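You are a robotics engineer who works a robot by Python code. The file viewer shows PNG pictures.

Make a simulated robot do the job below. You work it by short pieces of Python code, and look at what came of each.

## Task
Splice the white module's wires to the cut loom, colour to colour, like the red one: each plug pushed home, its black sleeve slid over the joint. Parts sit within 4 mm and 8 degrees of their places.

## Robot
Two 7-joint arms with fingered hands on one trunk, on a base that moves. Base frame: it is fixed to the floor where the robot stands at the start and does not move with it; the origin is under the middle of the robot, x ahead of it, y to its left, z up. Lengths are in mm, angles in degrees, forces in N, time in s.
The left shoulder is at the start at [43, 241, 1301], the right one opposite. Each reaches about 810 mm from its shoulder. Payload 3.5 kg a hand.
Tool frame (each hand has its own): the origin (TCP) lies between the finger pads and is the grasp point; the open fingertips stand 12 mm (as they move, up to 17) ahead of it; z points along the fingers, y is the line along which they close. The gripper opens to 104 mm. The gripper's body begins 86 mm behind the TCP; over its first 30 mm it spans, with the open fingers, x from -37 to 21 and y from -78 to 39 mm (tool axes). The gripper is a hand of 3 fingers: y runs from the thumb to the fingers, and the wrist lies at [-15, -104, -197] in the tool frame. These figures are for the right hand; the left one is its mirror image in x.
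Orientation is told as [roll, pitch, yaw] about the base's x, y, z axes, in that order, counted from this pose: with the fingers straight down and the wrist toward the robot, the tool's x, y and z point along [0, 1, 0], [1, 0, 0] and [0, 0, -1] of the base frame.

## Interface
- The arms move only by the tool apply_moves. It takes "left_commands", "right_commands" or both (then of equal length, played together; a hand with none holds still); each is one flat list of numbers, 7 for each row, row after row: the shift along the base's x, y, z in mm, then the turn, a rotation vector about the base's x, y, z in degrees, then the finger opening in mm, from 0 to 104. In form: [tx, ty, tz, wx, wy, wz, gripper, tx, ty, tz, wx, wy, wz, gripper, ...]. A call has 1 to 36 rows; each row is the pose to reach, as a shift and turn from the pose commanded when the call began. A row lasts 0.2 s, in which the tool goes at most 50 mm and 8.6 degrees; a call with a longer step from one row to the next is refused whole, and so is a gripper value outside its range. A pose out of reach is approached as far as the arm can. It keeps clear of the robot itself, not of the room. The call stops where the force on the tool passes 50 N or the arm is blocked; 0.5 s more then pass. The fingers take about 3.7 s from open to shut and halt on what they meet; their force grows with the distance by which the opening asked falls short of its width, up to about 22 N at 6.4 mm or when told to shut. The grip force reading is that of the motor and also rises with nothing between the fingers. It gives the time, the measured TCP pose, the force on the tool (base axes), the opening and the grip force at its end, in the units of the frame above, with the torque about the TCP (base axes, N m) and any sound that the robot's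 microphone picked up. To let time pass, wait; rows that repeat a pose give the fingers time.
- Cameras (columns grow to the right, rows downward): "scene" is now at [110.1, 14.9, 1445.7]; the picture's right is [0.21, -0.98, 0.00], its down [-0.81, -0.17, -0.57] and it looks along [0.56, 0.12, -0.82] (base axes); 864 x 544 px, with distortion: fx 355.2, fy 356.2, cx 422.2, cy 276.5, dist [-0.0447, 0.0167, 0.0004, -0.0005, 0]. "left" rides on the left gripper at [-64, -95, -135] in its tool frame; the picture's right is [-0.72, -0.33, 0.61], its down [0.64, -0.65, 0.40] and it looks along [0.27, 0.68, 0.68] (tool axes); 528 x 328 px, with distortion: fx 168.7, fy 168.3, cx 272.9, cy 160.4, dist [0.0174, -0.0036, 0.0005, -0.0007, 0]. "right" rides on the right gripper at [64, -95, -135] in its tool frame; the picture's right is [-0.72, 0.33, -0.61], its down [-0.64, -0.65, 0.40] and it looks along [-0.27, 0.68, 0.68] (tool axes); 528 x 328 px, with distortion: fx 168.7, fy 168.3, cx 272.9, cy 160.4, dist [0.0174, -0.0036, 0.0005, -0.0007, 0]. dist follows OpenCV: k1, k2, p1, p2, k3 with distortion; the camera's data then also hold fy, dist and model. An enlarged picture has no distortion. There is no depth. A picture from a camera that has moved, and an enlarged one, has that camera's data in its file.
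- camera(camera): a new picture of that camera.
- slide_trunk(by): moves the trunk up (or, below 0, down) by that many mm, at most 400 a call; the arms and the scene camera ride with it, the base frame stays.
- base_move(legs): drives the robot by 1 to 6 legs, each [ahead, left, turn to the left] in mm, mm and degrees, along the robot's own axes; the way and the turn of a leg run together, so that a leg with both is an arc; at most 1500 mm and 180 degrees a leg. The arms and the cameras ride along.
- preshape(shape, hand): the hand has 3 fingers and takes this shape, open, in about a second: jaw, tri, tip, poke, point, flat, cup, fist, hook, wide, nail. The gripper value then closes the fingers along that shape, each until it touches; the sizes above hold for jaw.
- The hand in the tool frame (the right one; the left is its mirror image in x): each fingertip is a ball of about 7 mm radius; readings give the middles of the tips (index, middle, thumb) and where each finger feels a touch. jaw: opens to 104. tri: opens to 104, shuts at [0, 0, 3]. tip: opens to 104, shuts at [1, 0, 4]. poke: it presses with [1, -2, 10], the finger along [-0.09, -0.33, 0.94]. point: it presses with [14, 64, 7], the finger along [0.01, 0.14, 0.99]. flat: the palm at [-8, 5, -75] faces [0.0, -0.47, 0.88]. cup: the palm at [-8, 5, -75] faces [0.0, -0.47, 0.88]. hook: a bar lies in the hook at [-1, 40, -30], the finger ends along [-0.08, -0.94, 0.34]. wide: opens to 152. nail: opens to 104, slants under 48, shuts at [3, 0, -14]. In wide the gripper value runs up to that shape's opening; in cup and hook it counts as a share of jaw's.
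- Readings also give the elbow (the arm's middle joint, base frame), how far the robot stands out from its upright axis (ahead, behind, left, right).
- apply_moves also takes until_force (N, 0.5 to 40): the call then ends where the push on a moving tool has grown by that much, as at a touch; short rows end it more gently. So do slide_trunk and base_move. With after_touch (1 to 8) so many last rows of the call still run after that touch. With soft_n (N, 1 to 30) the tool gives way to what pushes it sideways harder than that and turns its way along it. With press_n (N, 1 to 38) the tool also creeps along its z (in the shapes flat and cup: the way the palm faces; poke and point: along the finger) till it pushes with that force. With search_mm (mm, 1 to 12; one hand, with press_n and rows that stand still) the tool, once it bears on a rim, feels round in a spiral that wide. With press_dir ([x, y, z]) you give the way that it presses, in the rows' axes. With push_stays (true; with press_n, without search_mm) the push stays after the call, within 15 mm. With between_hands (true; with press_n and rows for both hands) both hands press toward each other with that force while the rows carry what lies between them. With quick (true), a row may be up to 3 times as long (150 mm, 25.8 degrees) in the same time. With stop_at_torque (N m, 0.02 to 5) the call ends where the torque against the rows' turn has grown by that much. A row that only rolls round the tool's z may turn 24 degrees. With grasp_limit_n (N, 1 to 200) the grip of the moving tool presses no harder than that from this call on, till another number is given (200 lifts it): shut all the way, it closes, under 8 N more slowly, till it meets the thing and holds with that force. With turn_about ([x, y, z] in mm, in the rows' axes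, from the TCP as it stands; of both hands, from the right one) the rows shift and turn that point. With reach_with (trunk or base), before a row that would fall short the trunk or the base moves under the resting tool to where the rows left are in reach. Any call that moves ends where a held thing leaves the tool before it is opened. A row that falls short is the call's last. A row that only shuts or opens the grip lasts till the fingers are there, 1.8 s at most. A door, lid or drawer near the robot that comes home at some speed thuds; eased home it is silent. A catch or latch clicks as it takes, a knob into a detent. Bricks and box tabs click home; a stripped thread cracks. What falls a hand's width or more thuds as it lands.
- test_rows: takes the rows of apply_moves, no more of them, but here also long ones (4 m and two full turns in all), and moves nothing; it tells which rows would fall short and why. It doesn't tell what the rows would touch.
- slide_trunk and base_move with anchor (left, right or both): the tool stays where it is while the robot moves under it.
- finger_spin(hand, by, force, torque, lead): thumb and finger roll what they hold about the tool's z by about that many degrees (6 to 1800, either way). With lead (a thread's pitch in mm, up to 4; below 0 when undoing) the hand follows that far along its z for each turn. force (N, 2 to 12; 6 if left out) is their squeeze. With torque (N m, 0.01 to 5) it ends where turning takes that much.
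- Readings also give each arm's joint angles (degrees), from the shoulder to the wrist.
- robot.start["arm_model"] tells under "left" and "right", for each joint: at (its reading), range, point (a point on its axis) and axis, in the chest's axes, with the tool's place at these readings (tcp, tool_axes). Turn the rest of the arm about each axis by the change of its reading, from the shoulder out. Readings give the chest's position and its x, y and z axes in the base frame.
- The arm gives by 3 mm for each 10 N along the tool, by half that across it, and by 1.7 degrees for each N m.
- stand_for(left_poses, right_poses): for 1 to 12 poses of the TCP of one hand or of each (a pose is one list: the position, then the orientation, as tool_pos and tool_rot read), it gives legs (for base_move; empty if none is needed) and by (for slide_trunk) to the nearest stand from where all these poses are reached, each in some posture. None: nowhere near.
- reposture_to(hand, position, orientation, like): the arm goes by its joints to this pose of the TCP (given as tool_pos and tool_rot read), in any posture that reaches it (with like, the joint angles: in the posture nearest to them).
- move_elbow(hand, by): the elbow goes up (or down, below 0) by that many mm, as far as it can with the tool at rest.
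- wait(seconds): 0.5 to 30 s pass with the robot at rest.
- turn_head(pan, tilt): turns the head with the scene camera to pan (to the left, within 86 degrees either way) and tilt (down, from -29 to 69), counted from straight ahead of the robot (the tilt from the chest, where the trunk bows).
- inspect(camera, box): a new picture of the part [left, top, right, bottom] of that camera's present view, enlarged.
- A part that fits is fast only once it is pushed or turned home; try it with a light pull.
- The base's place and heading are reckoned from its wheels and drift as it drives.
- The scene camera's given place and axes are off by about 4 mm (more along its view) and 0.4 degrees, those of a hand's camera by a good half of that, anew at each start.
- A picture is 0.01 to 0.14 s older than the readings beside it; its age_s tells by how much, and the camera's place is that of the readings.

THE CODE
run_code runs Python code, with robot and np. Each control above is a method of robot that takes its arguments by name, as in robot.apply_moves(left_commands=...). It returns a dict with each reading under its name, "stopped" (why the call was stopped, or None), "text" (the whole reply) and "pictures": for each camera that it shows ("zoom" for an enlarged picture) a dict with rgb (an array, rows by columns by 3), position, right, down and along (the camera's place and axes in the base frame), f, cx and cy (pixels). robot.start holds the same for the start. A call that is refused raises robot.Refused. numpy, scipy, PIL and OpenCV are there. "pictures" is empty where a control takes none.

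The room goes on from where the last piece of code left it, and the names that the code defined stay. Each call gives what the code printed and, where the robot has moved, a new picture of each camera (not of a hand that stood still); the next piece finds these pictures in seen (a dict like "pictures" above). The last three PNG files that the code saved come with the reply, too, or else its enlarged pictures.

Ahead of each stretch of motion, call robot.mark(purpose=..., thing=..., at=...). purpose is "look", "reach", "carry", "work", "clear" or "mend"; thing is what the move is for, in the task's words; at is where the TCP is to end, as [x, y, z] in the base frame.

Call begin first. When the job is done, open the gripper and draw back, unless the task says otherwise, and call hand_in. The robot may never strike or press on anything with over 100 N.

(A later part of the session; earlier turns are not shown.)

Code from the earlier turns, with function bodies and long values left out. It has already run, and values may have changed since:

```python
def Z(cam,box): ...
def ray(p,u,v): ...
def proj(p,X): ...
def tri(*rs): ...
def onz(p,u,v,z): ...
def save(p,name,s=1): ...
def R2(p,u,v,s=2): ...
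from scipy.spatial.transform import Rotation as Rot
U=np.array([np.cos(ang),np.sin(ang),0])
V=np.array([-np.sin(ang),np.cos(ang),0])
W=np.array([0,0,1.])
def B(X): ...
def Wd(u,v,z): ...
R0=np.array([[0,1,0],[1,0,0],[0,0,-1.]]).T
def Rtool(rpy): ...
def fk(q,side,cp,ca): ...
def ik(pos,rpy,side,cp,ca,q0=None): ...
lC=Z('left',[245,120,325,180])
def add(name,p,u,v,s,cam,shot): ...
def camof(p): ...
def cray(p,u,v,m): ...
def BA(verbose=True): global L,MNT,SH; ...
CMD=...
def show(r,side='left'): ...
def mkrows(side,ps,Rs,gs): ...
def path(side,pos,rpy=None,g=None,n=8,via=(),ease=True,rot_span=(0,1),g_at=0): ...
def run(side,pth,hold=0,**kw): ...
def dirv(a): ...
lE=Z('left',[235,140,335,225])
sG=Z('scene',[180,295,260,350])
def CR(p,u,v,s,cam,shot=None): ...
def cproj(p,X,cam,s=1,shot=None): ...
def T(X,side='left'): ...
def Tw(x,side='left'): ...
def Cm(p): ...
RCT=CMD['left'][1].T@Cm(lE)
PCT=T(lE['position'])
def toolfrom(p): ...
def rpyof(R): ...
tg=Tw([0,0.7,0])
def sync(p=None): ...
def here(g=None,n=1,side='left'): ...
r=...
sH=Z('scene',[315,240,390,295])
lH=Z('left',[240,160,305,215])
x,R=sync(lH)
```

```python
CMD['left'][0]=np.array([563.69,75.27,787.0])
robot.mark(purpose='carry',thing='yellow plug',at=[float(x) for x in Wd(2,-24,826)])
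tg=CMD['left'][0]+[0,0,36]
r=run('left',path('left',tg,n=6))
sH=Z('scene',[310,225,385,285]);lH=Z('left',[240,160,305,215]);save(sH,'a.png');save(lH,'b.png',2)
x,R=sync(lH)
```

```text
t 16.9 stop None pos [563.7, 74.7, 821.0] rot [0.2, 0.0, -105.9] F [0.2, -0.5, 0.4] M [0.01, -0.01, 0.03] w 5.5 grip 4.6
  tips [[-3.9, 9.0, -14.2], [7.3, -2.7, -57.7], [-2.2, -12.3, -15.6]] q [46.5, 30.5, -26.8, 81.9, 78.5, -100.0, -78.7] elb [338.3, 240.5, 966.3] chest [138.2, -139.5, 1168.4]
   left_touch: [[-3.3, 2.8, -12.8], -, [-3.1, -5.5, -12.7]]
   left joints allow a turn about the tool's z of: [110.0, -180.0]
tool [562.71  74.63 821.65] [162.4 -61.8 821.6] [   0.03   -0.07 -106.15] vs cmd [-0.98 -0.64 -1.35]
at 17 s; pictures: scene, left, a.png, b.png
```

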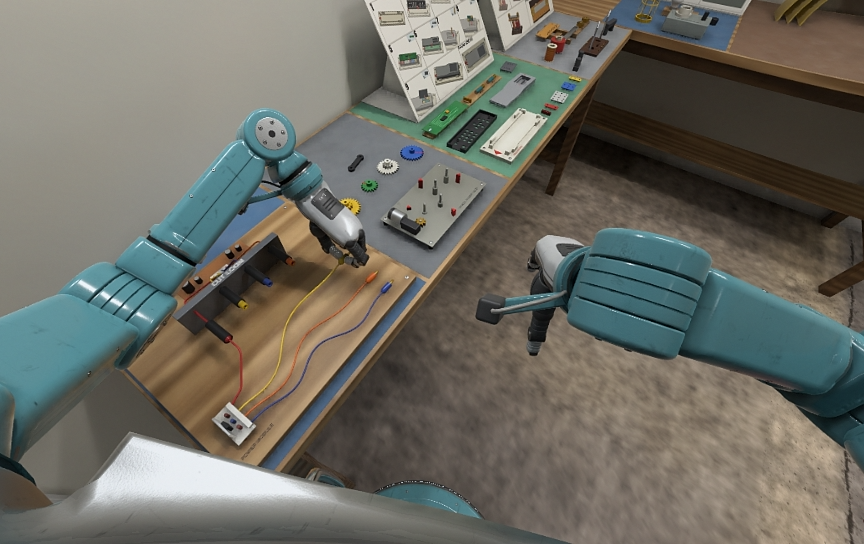

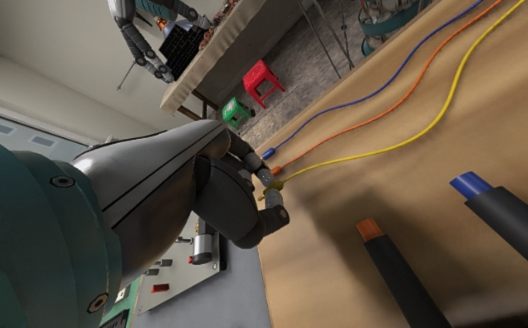

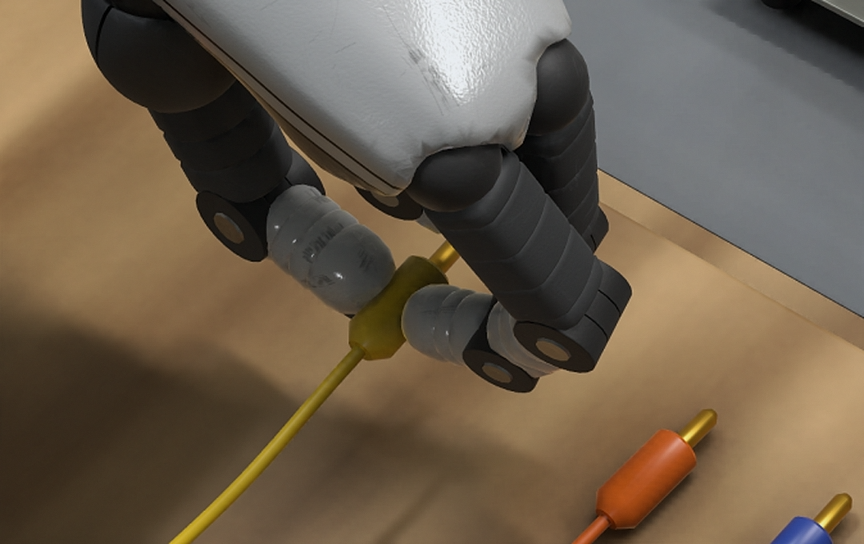

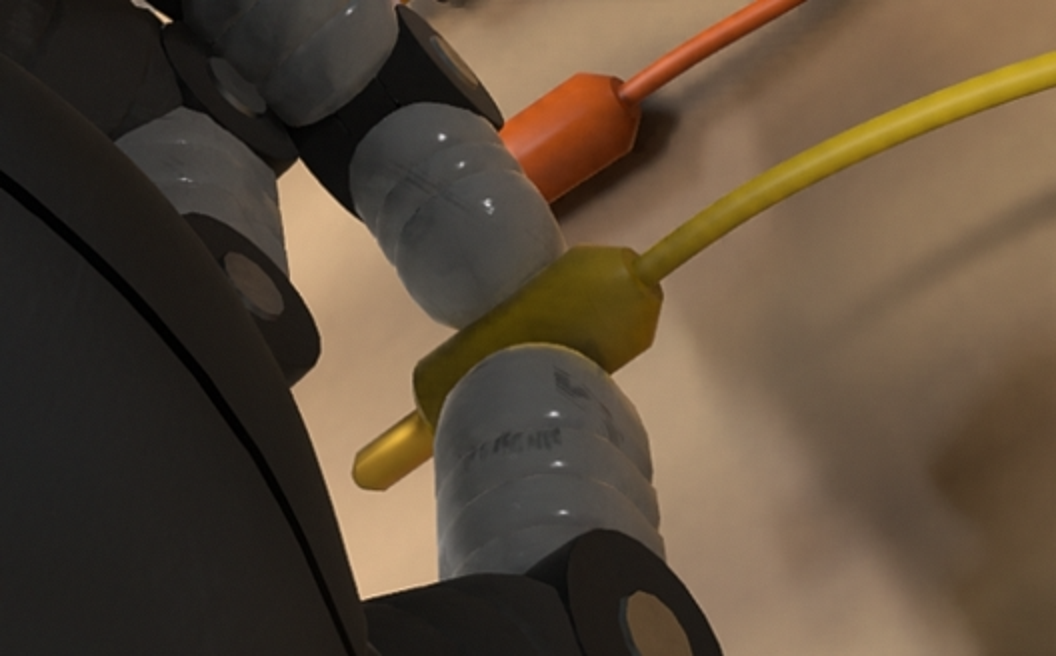

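```python
CMD['left'][0]=x.copy()
Xb,e=tri(CR(sH,357,353,1,'scene',2),CR(lH,649,270,2,'left',2));print('back',T(Xb),e)
def online(rayv,X0,dist,guess):
    o,d=rayv;b=(o-X0)@d;disc=b*b-((o-X0)@(o-X0)-dist**2);c=[o+d*(-b+s*np.sqrt(max(disc,0))) for s in (1,-1)]
    return min(c,key=lambda q:np.linalg.norm(q-guess))
print('tip',T(online(CR(lH,364,479,2,'left',2),Xb,31.7,Tw([17,-1,-11]))))
def Rins(tilt=7,yaw=-22.3,pitch=0): return Rot.from_rotvec(np.radians(pitch)*U).as_matrix()@Rot.from_rotvec(np.radians(tilt)*V).as_matrix()@Rtool([0,0,yaw])
Rt=Rins();print(Rt@[0,-35,-22],rpyof(Rt))
tg=L['Ysock']-10*V-Rt@np.array([17,-1.5,-11.5]);print(tg,B(tg))
pth=path('left',tg,Rt,n=18,via=[Wd(110,-66,836),Wd(2,-72,832)],rot_span=(0,.95))
t=robot.test_rows(left_commands=mkrows('left',*pth));print(t['text'])
if 'every row' in t['text']:
    r=run('left',pth,grasp_limit_n=12)
    sH=Z('scene',[215,280,290,330]);lH=Z('left',[235,165,300,220]);save(sH,'a.png',1.5);save(lH,'b.png',2)
    x,R=sync(lH)
```

```text
back [-15.32  -2.94 -12.05] [0.1, 0.1]
tip [ 16.31  -0.84 -12.29]
[-29.66  12.17  26.1 ] [ -0.02   7.   -22.3 ]
[427.8  168.65 827.07] [  2.  -25.5 827.1]
every row is in reach
left fingertips at the last pose, as now bent (base frame): [[436.0, 162.0, 839.0], [434.0, 175.0, 883.0], [418.0, 171.0, 844.0]]
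t 20.8 stop None pos [427.7, 167.9, 826.2] rot [-0.1, 7.1, -22.2] F [0.1, 0.1, 0.5] M [-0.02, -0.02, 0.02] w 4.2 grip 11.9
  tips [[-4.0, 8.4, -14.4], [8.3, -2.8, -57.4], [-3.0, -10.4, -16.6]] q [-10.0, 41.4, 11.6, 137.4, 46.2, -82.8, 2.3] elb [110.8, 304.6, 945.9] chest [138.3, -139.4, 1168.3]
   left_touch: [[-1.9, 2.6, -11.1], -, [-2.7, -5.1, -12.1]]
   left joints allow a turn about the tool's z of: [220.0, -30.0]
tool [427.84 170.01 827.  ] [  1.6 -24.2 827. ] [ -0.22   6.99 -22.45] vs cmd [ 0.04  1.36 -0.07]
at 21 s; pictures: scene, left, a.png, b.png
```

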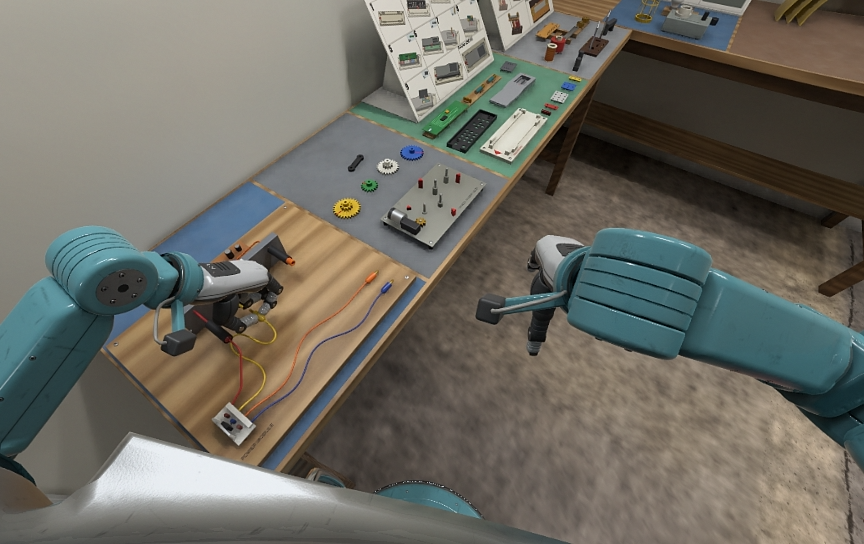

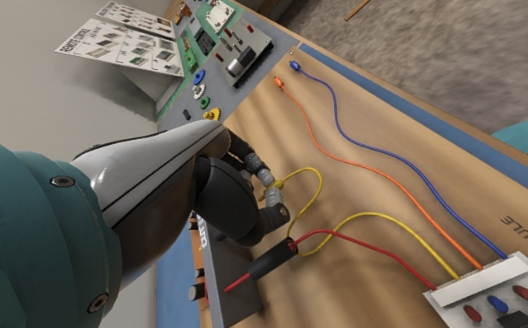

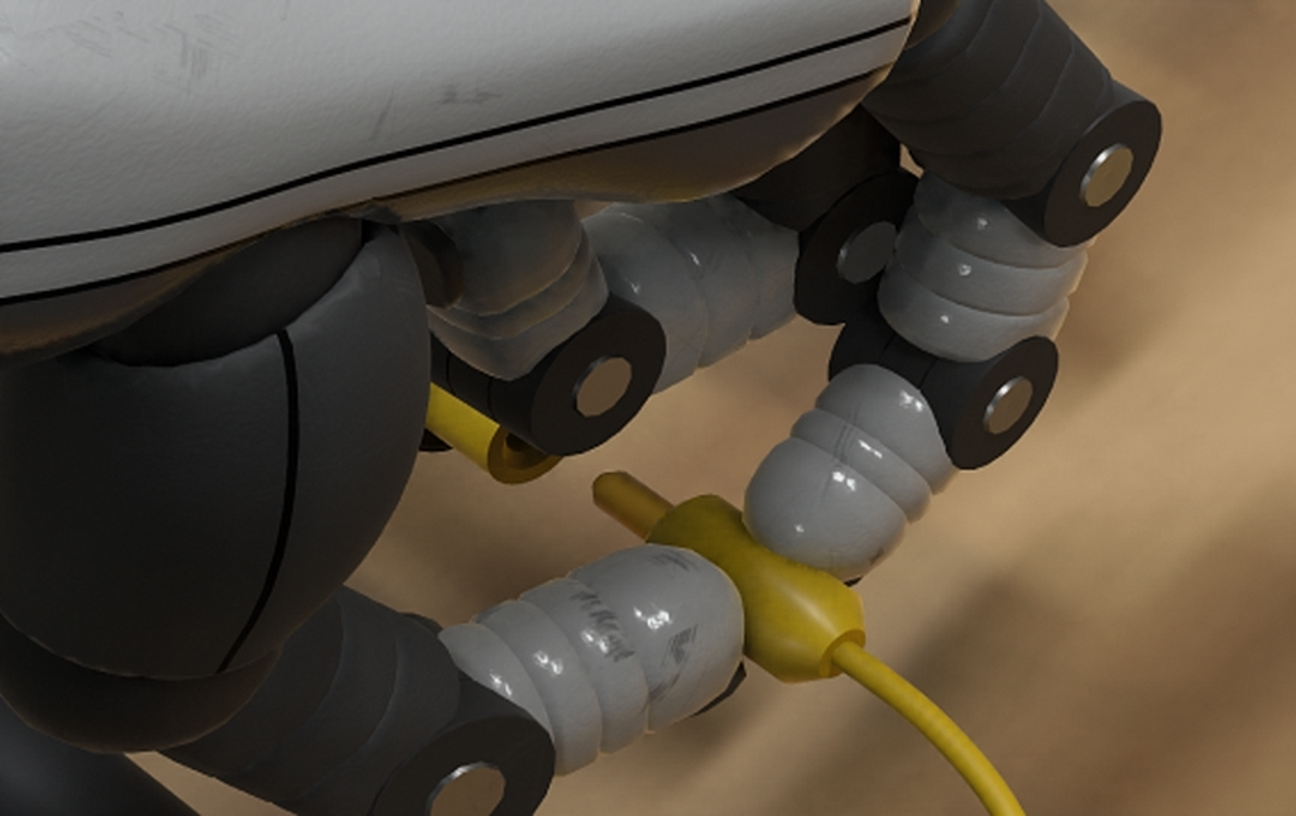

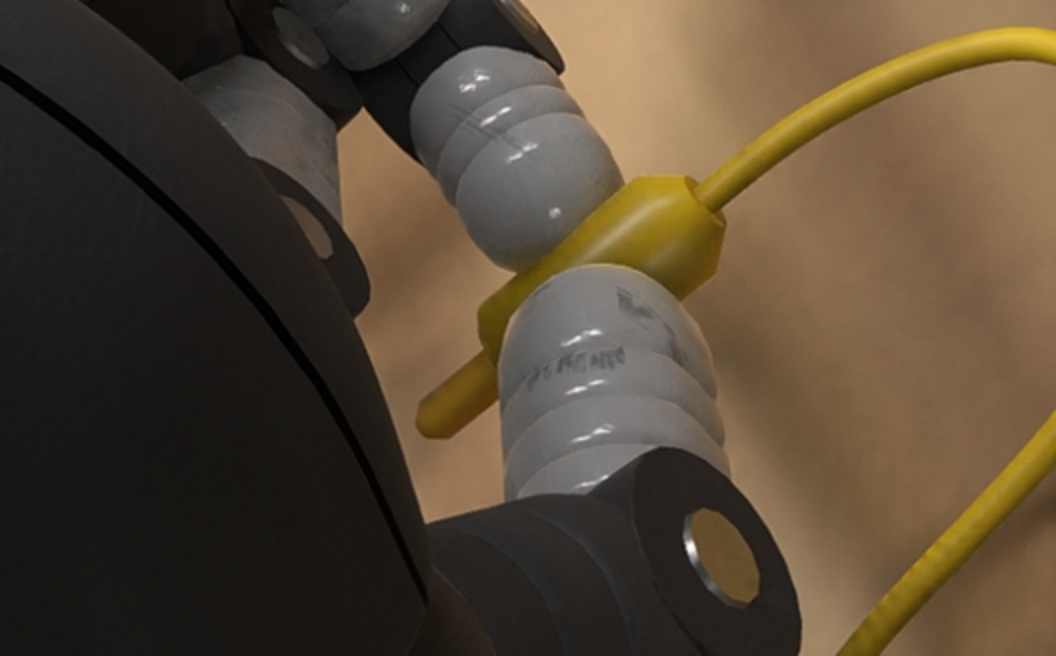

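```python
lI=Z('left',[255,42,325,98]);lJ=Z('left',[215,225,315,300])
save(lI,'a.png',2);save(lJ,'b.png',2)
for n in ('screw','Oback','Bback'): print(n,cproj(lI,L[n],'left',2))
print('Rback',cproj(lJ,L['Rback'],'left',2),'Ysock',cproj(sH,L['Ysock'],'scene',1.5,2))
def plugpose(ps,sb,st,pl,lb,lt,sock,shot=None,ss=1.5):
    Xb,e=tri(CR(ps,*sb,ss,'scene',2),CR(pl,*lb,2,'left',shot));Xt,e2=tri(CR(ps,*st,ss,'scene',2),CR(pl,*lt,2,'left',shot))
    d=Xt-Xb;UVW=np.array([U,V,W])
    print('back',UVW@(Xb-L[sock]),e,'tip',UVW@(Xt-L[sock]),e2,'len',np.linalg.norm(d),'yaw',np.degrees(np.arctan2(-d@U,d@V)),'pitch',np.degrees(np.arcsin(d[2]/np.linalg.norm(d))))
    x,R=toolfrom(pl);print('in tool',R.T@(Xb-x),R.T@(Xt-x))
    return Xb,Xt
Xb,Xt=plugpose(sH,(843,654),(600,480),lH,(707,197),(425,428),'Ysock')
```

```text
screw [544.65 118.73]
Oback [429.31 508.3 ]
Bback [630.48 306.5 ]
Rback [791.86 151.89] Ysock [533.25 435.12]
back [  0.96 -40.18  -2.26] [0.1, 0.1] tip [ 0.44 -8.33 -0.76] [0.0, 0.0] len 31.884008530923477 yaw 0.9333282837344377 pitch 2.696505482606872
in tool [-14.48   0.33  -9.46] [ 17.36  -0.56 -10.98]
at 21 s; pictures: a.png, b.png
```

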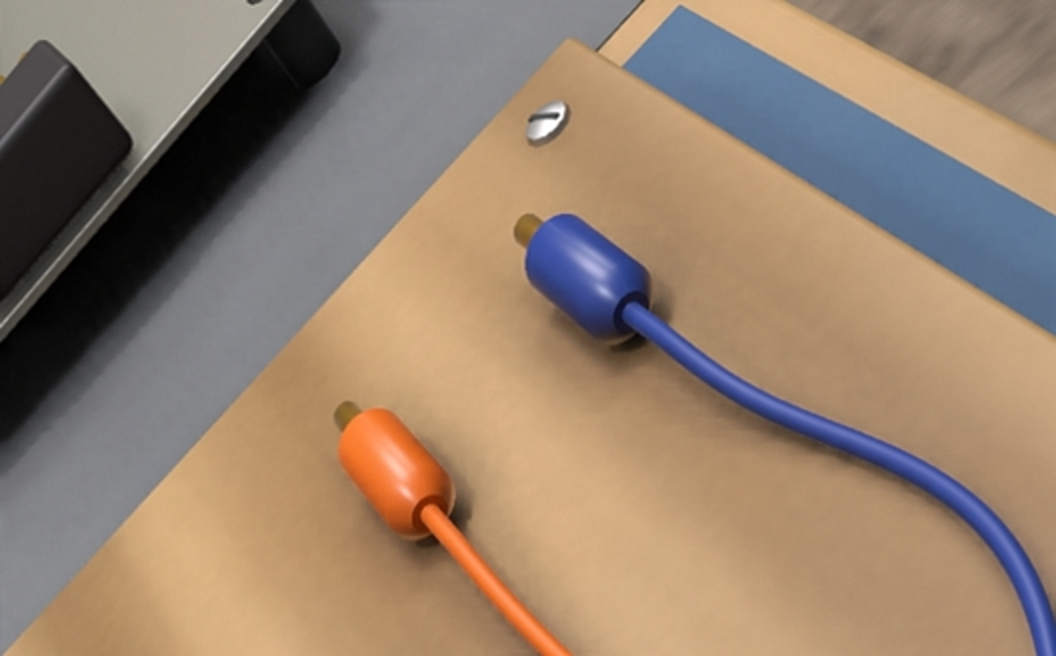

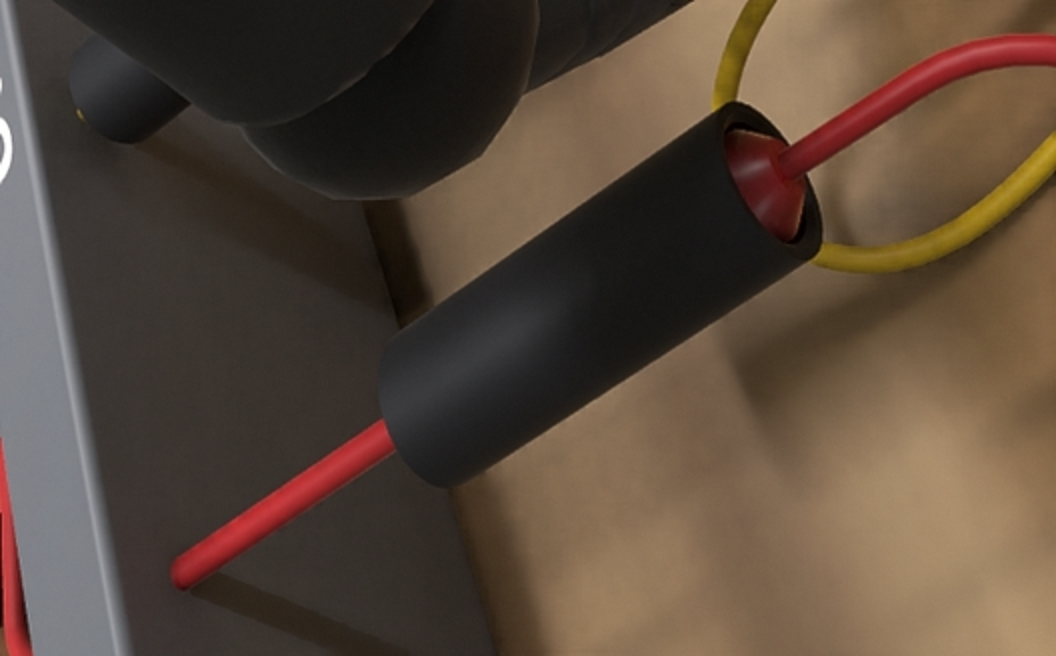

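```python
add('screw',lI,547,121,2,'left',3);add('Oback',lI,430,514,2,'left',3);add('Bback',lI,632,312,2,'left',3)
add('Rback',lJ,786,166,2,'left',3);add('Rroot',lJ,180,577,2,'left',3);add('Rroot',sG,262,240,1.5,'scene',2)
BA()
Xb,Xt=plugpose(sH,(843,654),(600,480),lH,(707,197),(425,428),'Ysock',3)
for n,s_,l_ in (('thumbj',(466,800),(722,556)),):
    X,e=tri(CR(sH,*s_,1.5,'scene',2),CR(lH,*l_,2,'left',3));print(n,T(X),e)
print(T(Xb),T(Xt))
```

```text
Bback [529.39   5.65 800.17] [ 157.5 -138.3  800.2]
Broot [506.58 230.44 839.25] [ 51.8  61.4 839.2]
Bsock [484.14 174.82 839.27] [ 51.9   1.5 839.3]
Btip [558.67  -6.7  799.93] [ 189.3 -138.7  799.9]
Oback [543.58  37.32 800.15] [ 158.7 -103.6  800.1]
Oroot [552.57 210.87 840.21] [101.7  60.6 840.2]
Osock [530.46 155.8  839.39] [102.    1.3 839.4]
Otip [572.29  23.99 800.12] [ 190.3 -105.1  800.1]
Rback [382.47 190.7  837.94] [-48.3 -22.1 837.9]
Rroot [413.74 267.88 839.7 ] [-48.3  61.2 839.7]
Yback [549.39  78.74 800.19] [148.5 -63.  800.2]
Yroot [460.65 249.39 839.14] [  2.1  61.7 839.1]
Ysock [437.89 194.05 838.94] [  1.8   1.9 838.9]
Ytip [579.95  69.96 799.53] [180.1 -59.7 799.5]
screw [571.27 -27.05 795.76] [ 208.6 -152.8  795.8]
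screw2 [233.85 112.   793.85] [-156.4 -150.9  793.9]
{'scene': array([ 1.66,  0.91, -2.55, -0.12, -0.04, -0.07]), 'left': array([ 0.19,  0.14, -0.14, -0.06,  0.11,  0.14]), 'right': array([0.82, 0.35, 0.73, 0.16, 0.09, 0.02])} [-0.16 -0.07 -0.05]
('left', 0) [ 0.06  0.01  0.15 -0.    0.05  0.03]
('left', 1) [-0.37  0.35 -0.36 -0.03 -0.02  0.04]
('left', 2) [ 0.2   0.09 -0.13  0.    0.02  0.01]
('left', 3) [ 0.13 -0.43  0.33  0.02 -0.02 -0.05]
('right', 0) [-0.17  0.08  0.31  0.    0.02 -0.01]
('right', 1) [ 0.28 -0.04 -0.25  0.03 -0.    0.01]
('scene', 0) [-0.05  0.   -0.31  0.01 -0.01 -0.05]
('scene', 1) [ 0.07  0.02  0.19 -0.01  0.01  0.01]
('scene', 2) [ 0.05  0.01  0.07 -0.01 -0.    0.03]
rms 0.1118190572250182
back [  0.6  -41.58  -0.44] [0.0, 0.0] tip [  0.04 -10.18   1.26] [0.2, 0.2] len 31.449483302591783 yaw 1.010092300100855 pitch 3.0986302974362374
in tool [-15.57  -0.45 -11.48] [ 15.82  -1.39 -13.19]
thumbj [ -8.36 -32.96 -22.48] [0.1, 0.1]
[-14.26  -0.95 -11.39] [ 17.14  -1.82 -13.01]
at 21 s; pictures: none, as the robot has not moved
```

```python
def about(tipT,shift,dpitch,dyaw):
    p0,Q0,_=CMD['left'];tip=p0+Q0@tipT
    Q=Rot.from_rotvec(np.radians(dpitch)*U+np.radians(dyaw)*W).as_matrix()@Q0
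    return tip+shift[0]*U+shift[1]*V+shift[2]*W-Q@tipT,Q
def FB(r):
    f=np.array(r.get('left_mean force',r['left_contact_force']));print('   F uvz',np.array([f@U,f@V,f[2]]))
tg,Q=about(T(Xt),[-0.1,13,-0.2],-2.3,-1)
robot.mark(purpose='work',thing='yellow plug',at=[float(x) for x in tg+7*V])
r=run('left',path('left',tg,Q,n=7),until_force=4);FB(r)
sH=Z('scene',[215,280,290,330]);lH=Z('left',[235,165,300,220]);save(sH,'a.png',1.5);save(lH,'b.png',2)
x,R=sync(lH)
```

```text
t 22.6 stop None pos [432.0, 180.0, 826.1] rot [-2.1, 7.1, -23.6] F [-1.4, -1.7, -0.3] M [0.03, -0.04, 0.02] w 3.4 grip 11.4
  tips [[-5.1, 6.8, -12.8], [8.3, -2.8, -57.4], [-2.8, -11.0, -15.1]] q [-9.9, 42.6, 14.2, 134.1, 51.6, -81.7, -0.9] elb [110.2, 310.0, 950.2] chest [138.1, -139.7, 1168.3]
   left_touch: [[-3.3, 3.3, -11.8], -, [-3.4, -5.7, -11.9]]
   left joints allow a turn about the tool's z of: [210.0, -90.0]
   F uvz [-0.66 -2.1  -0.3 ]
tool [431.4  180.76 827.36] [  0.8 -12.9 827.4] [ -2.26   7.01 -23.86] vs cmd [-0.72  0.38 -0.21]
at 23 s; pictures: scene, left, a.png, b.png
```

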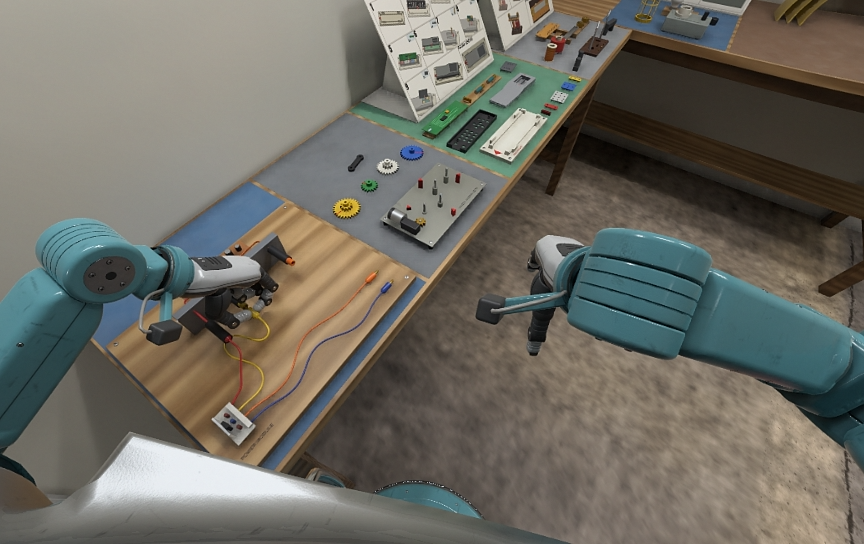

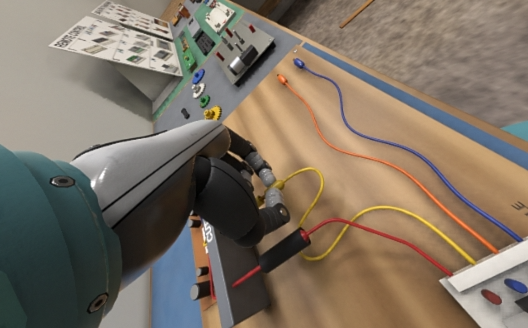

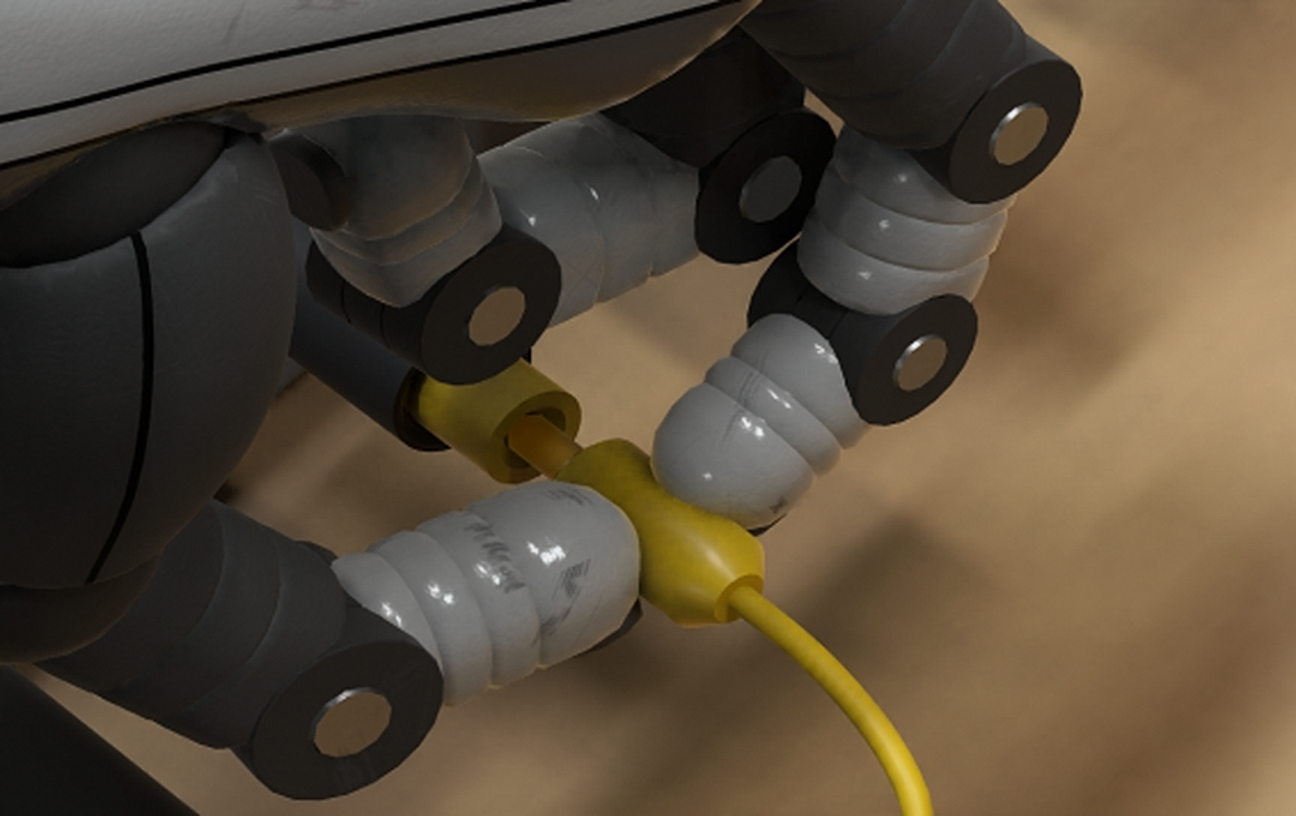

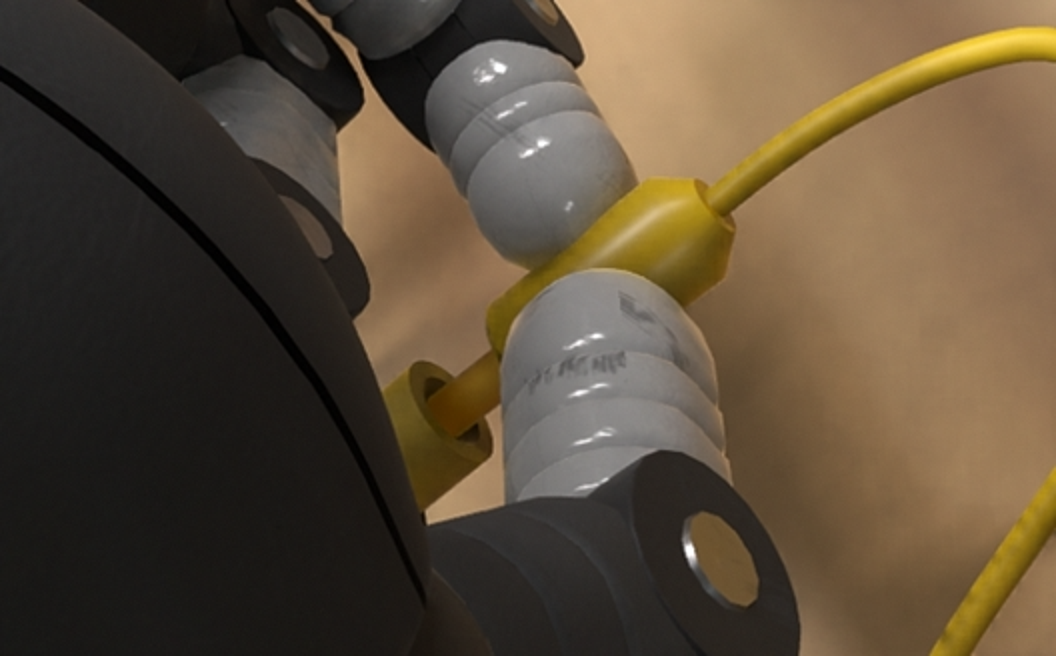

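```python
r=run('left',path('left',CMD['left'][0]+8*V,n=6,ease=False),hold=2,until_force=8);FB(r)
sH=Z('scene',[215,280,290,330]);lH=Z('left',[235,165,300,220]);save(sH,'a.png',1.5);save(lH,'b.png',2)
x,R=sync(lH)
```

```text
t 24.4 stop None pos [433.3, 184.6, 827.9] rot [-2.2, 7.2, -23.8] F [-2.7, -9.0, 0.6] M [0.13, -0.03, 0.01] w 3.3 grip 11.8
  tips [[-5.1, 6.8, -12.8], [8.3, -2.8, -57.4], [-4.5, -11.7, -14.8]] q [-9.8, 43.1, 14.8, 133.0, 52.7, -81.4, -1.8] elb [114.8, 311.0, 954.1] chest [137.1, -141.4, 1166.9]
   left_mean force: [-3.45, -9.22, 0.65]
   left_touch: [[-3.6, 2.4, -10.7], -, [-4.6, -6.5, -11.7]]
   right_mean force: [0.2, 0.1, -0.22]
   left joints allow a turn about the tool's z of: [210.0, -90.0]
   F uvz [ 0.27 -9.84  0.65]
tool [433.77 185.78 826.19] [  1.1  -7.3 826.2] [ -2.44   7.08 -23.89] vs cmd [-1.36 -2.01 -1.38]
at 24 s; pictures: scene, left, a.png, b.png
```

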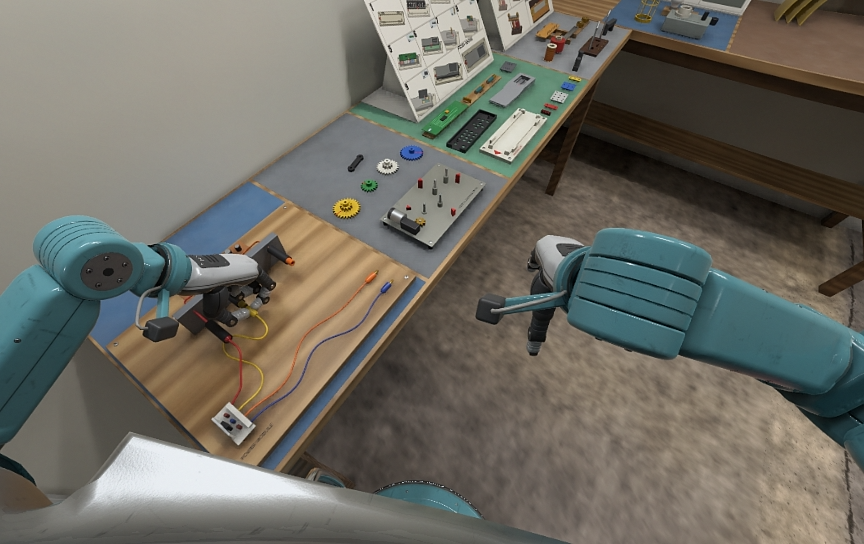

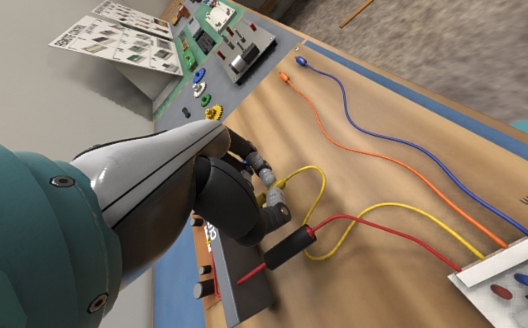

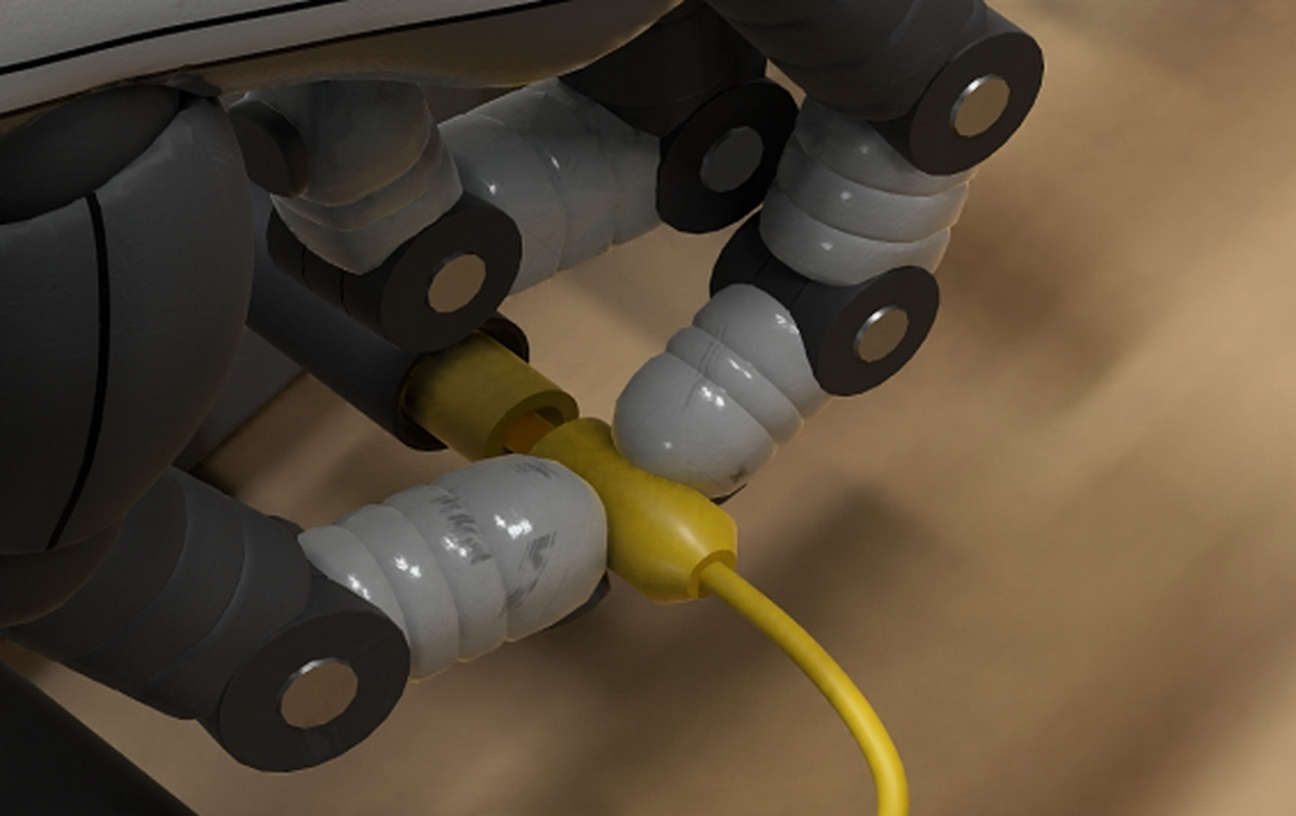

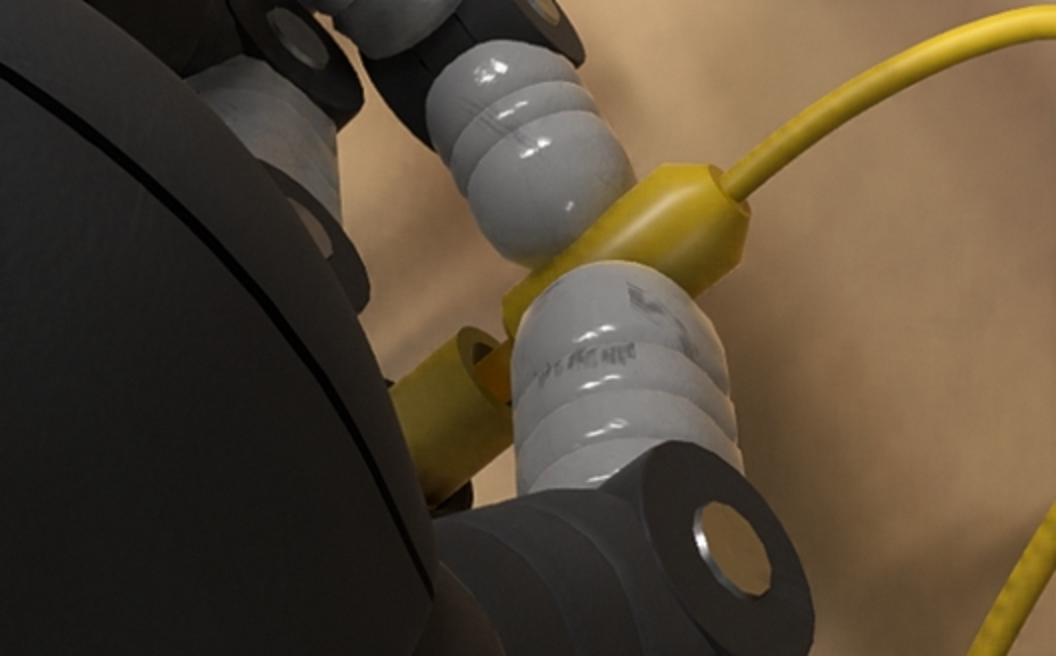

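```python
r=run('left',path('left',CMD['left'][0]+5*V,n=6,ease=True),hold=2,until_force=10,grasp_limit_n=18);FB(r)
sH=Z('scene',[215,280,290,330]);lH=Z('left',[235,165,300,220]);save(sH,'a.png',1.5);save(lH,'b.png',2)
x,R=sync(lH)
```

```text
t 26.4 stop None pos [435.4, 187.3, 826.9] rot [-2.2, 7.2, -23.8] F [-1.6, -10.1, -1.1] M [0.1, -0.02, -0.02] w 3.1 grip 18.3
  tips [[-3.8, 7.7, -12.8], [8.0, -3.6, -58.9], [-5.0, -9.8, -15.3]] q [-9.7, 43.4, 15.1, 132.2, 53.3, -81.1, -2.4] elb [112.4, 313.3, 954.7] chest [137.4, -141.4, 1166.9]
   left_mean force: [-1.68, -10.22, -0.1]
   left_touch: [[-1.3, 3.2, -10.0], -, [-3.2, -5.3, -10.9]]
   right_mean force: [0.0, -0.15, 0.31]
   left joints allow a turn about the tool's z of: [210.0, -90.0]
   heard: snap
   F uvz [  2.29 -10.1   -0.1 ]
tool [435.34 189.89 828.63] [  1.   -2.9 828.6] [ -2.39   7.16 -23.94] vs cmd [-1.67 -2.53  1.06]
at 26 s; pictures: scene, left, a.png, b.png
```

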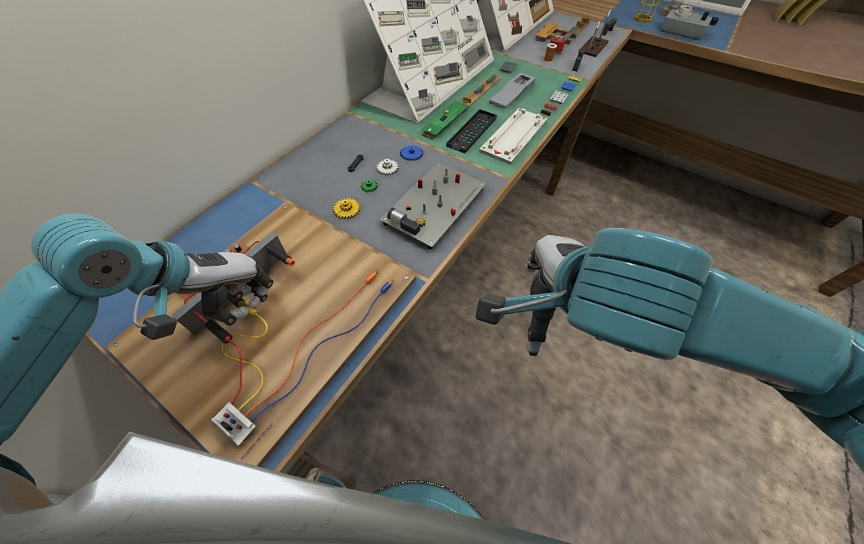

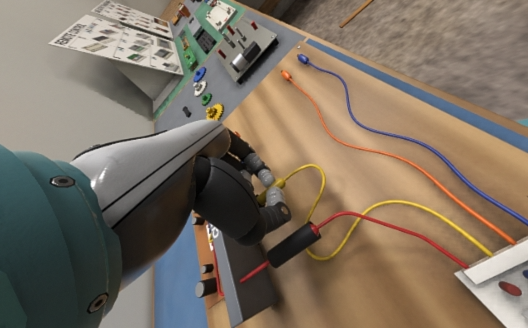

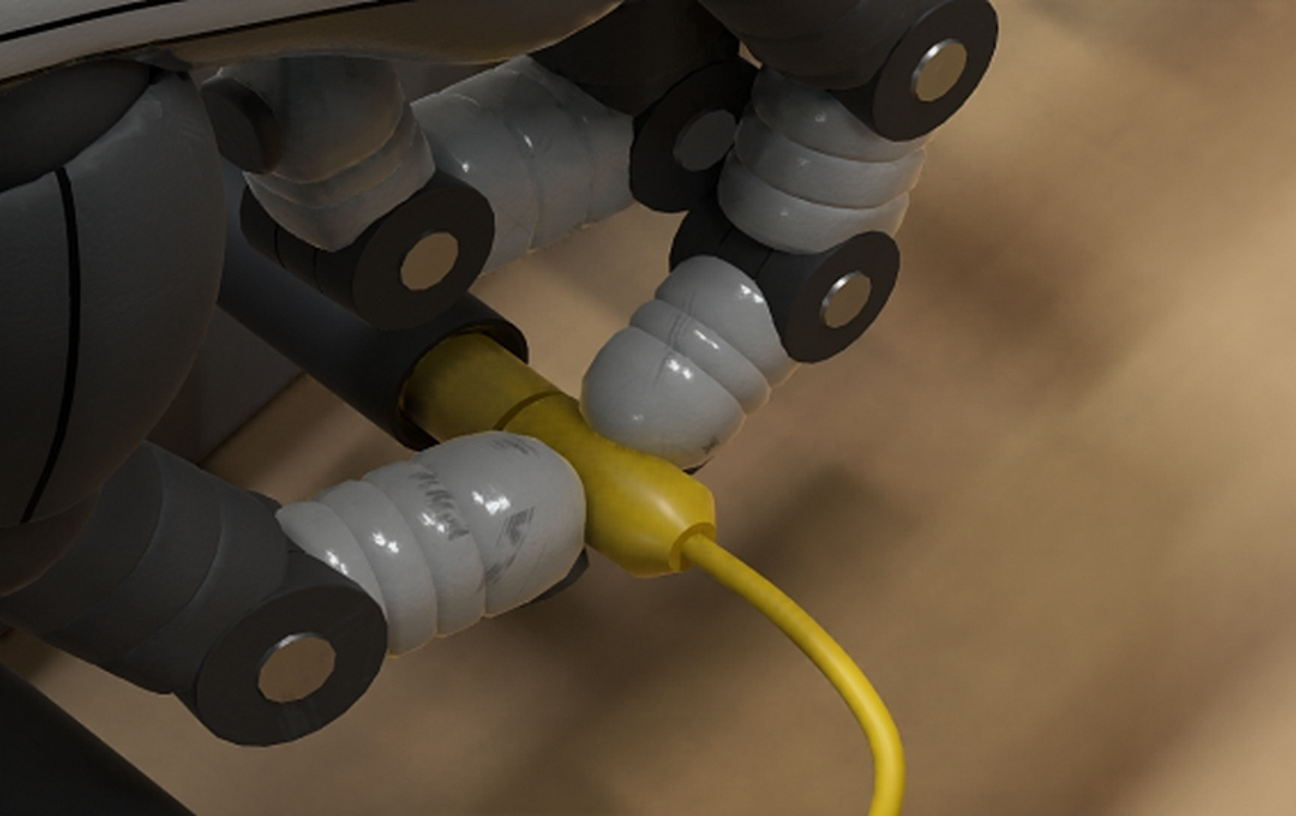

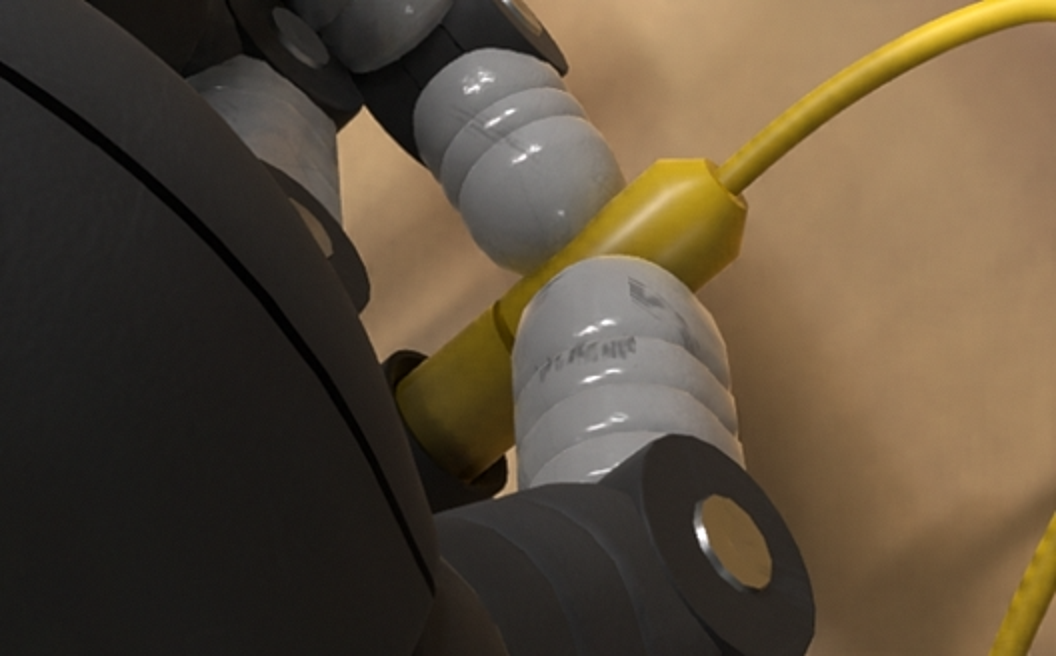

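```python
r=run('left',path('left',CMD['left'][0]+1.6*V+0.3*U,n=2,ease=False),hold=2,until_force=8);FB(r)
sH=Z('scene',[215,280,290,330]);lH=Z('left',[235,165,300,220]);save(sH,'a.png',1.5);save(lH,'b.png',2)
x,R=sync(lH)
```

```text
t 27.4 stop None pos [435.5, 187.5, 826.7] rot [-2.3, 7.3, -23.9] F [-3.3, -13.8, -0.7] M [0.15, -0.02, -0.02] w 3.5 grip 18.0
  tips [[-3.8, 7.7, -12.8], [8.0, -3.6, -58.9], [-5.0, -9.8, -15.3]] q [-9.7, 43.4, 15.2, 132.1, 53.5, -81.0, -2.6] elb [112.4, 313.3, 954.7] chest [137.2, -141.8, 1166.9]
   left_mean force: [-3.42, -13.43, -0.53]
   left_touch: [[-0.7, 3.0, -9.6], -, [-3.9, -6.4, -10.5]]
   right_mean force: [0.12, -0.23, 0.04]
   left joints allow a turn about the tool's z of: [200.0, -90.0]
   F uvz [  1.88 -13.73  -0.53]
tool [435.35 190.15 828.53] [  0.9  -2.7 828.5] [ -2.47   7.17 -23.99] vs cmd [-2.55 -3.64  0.96]
at 27 s; pictures: scene, a.png, b.png
```

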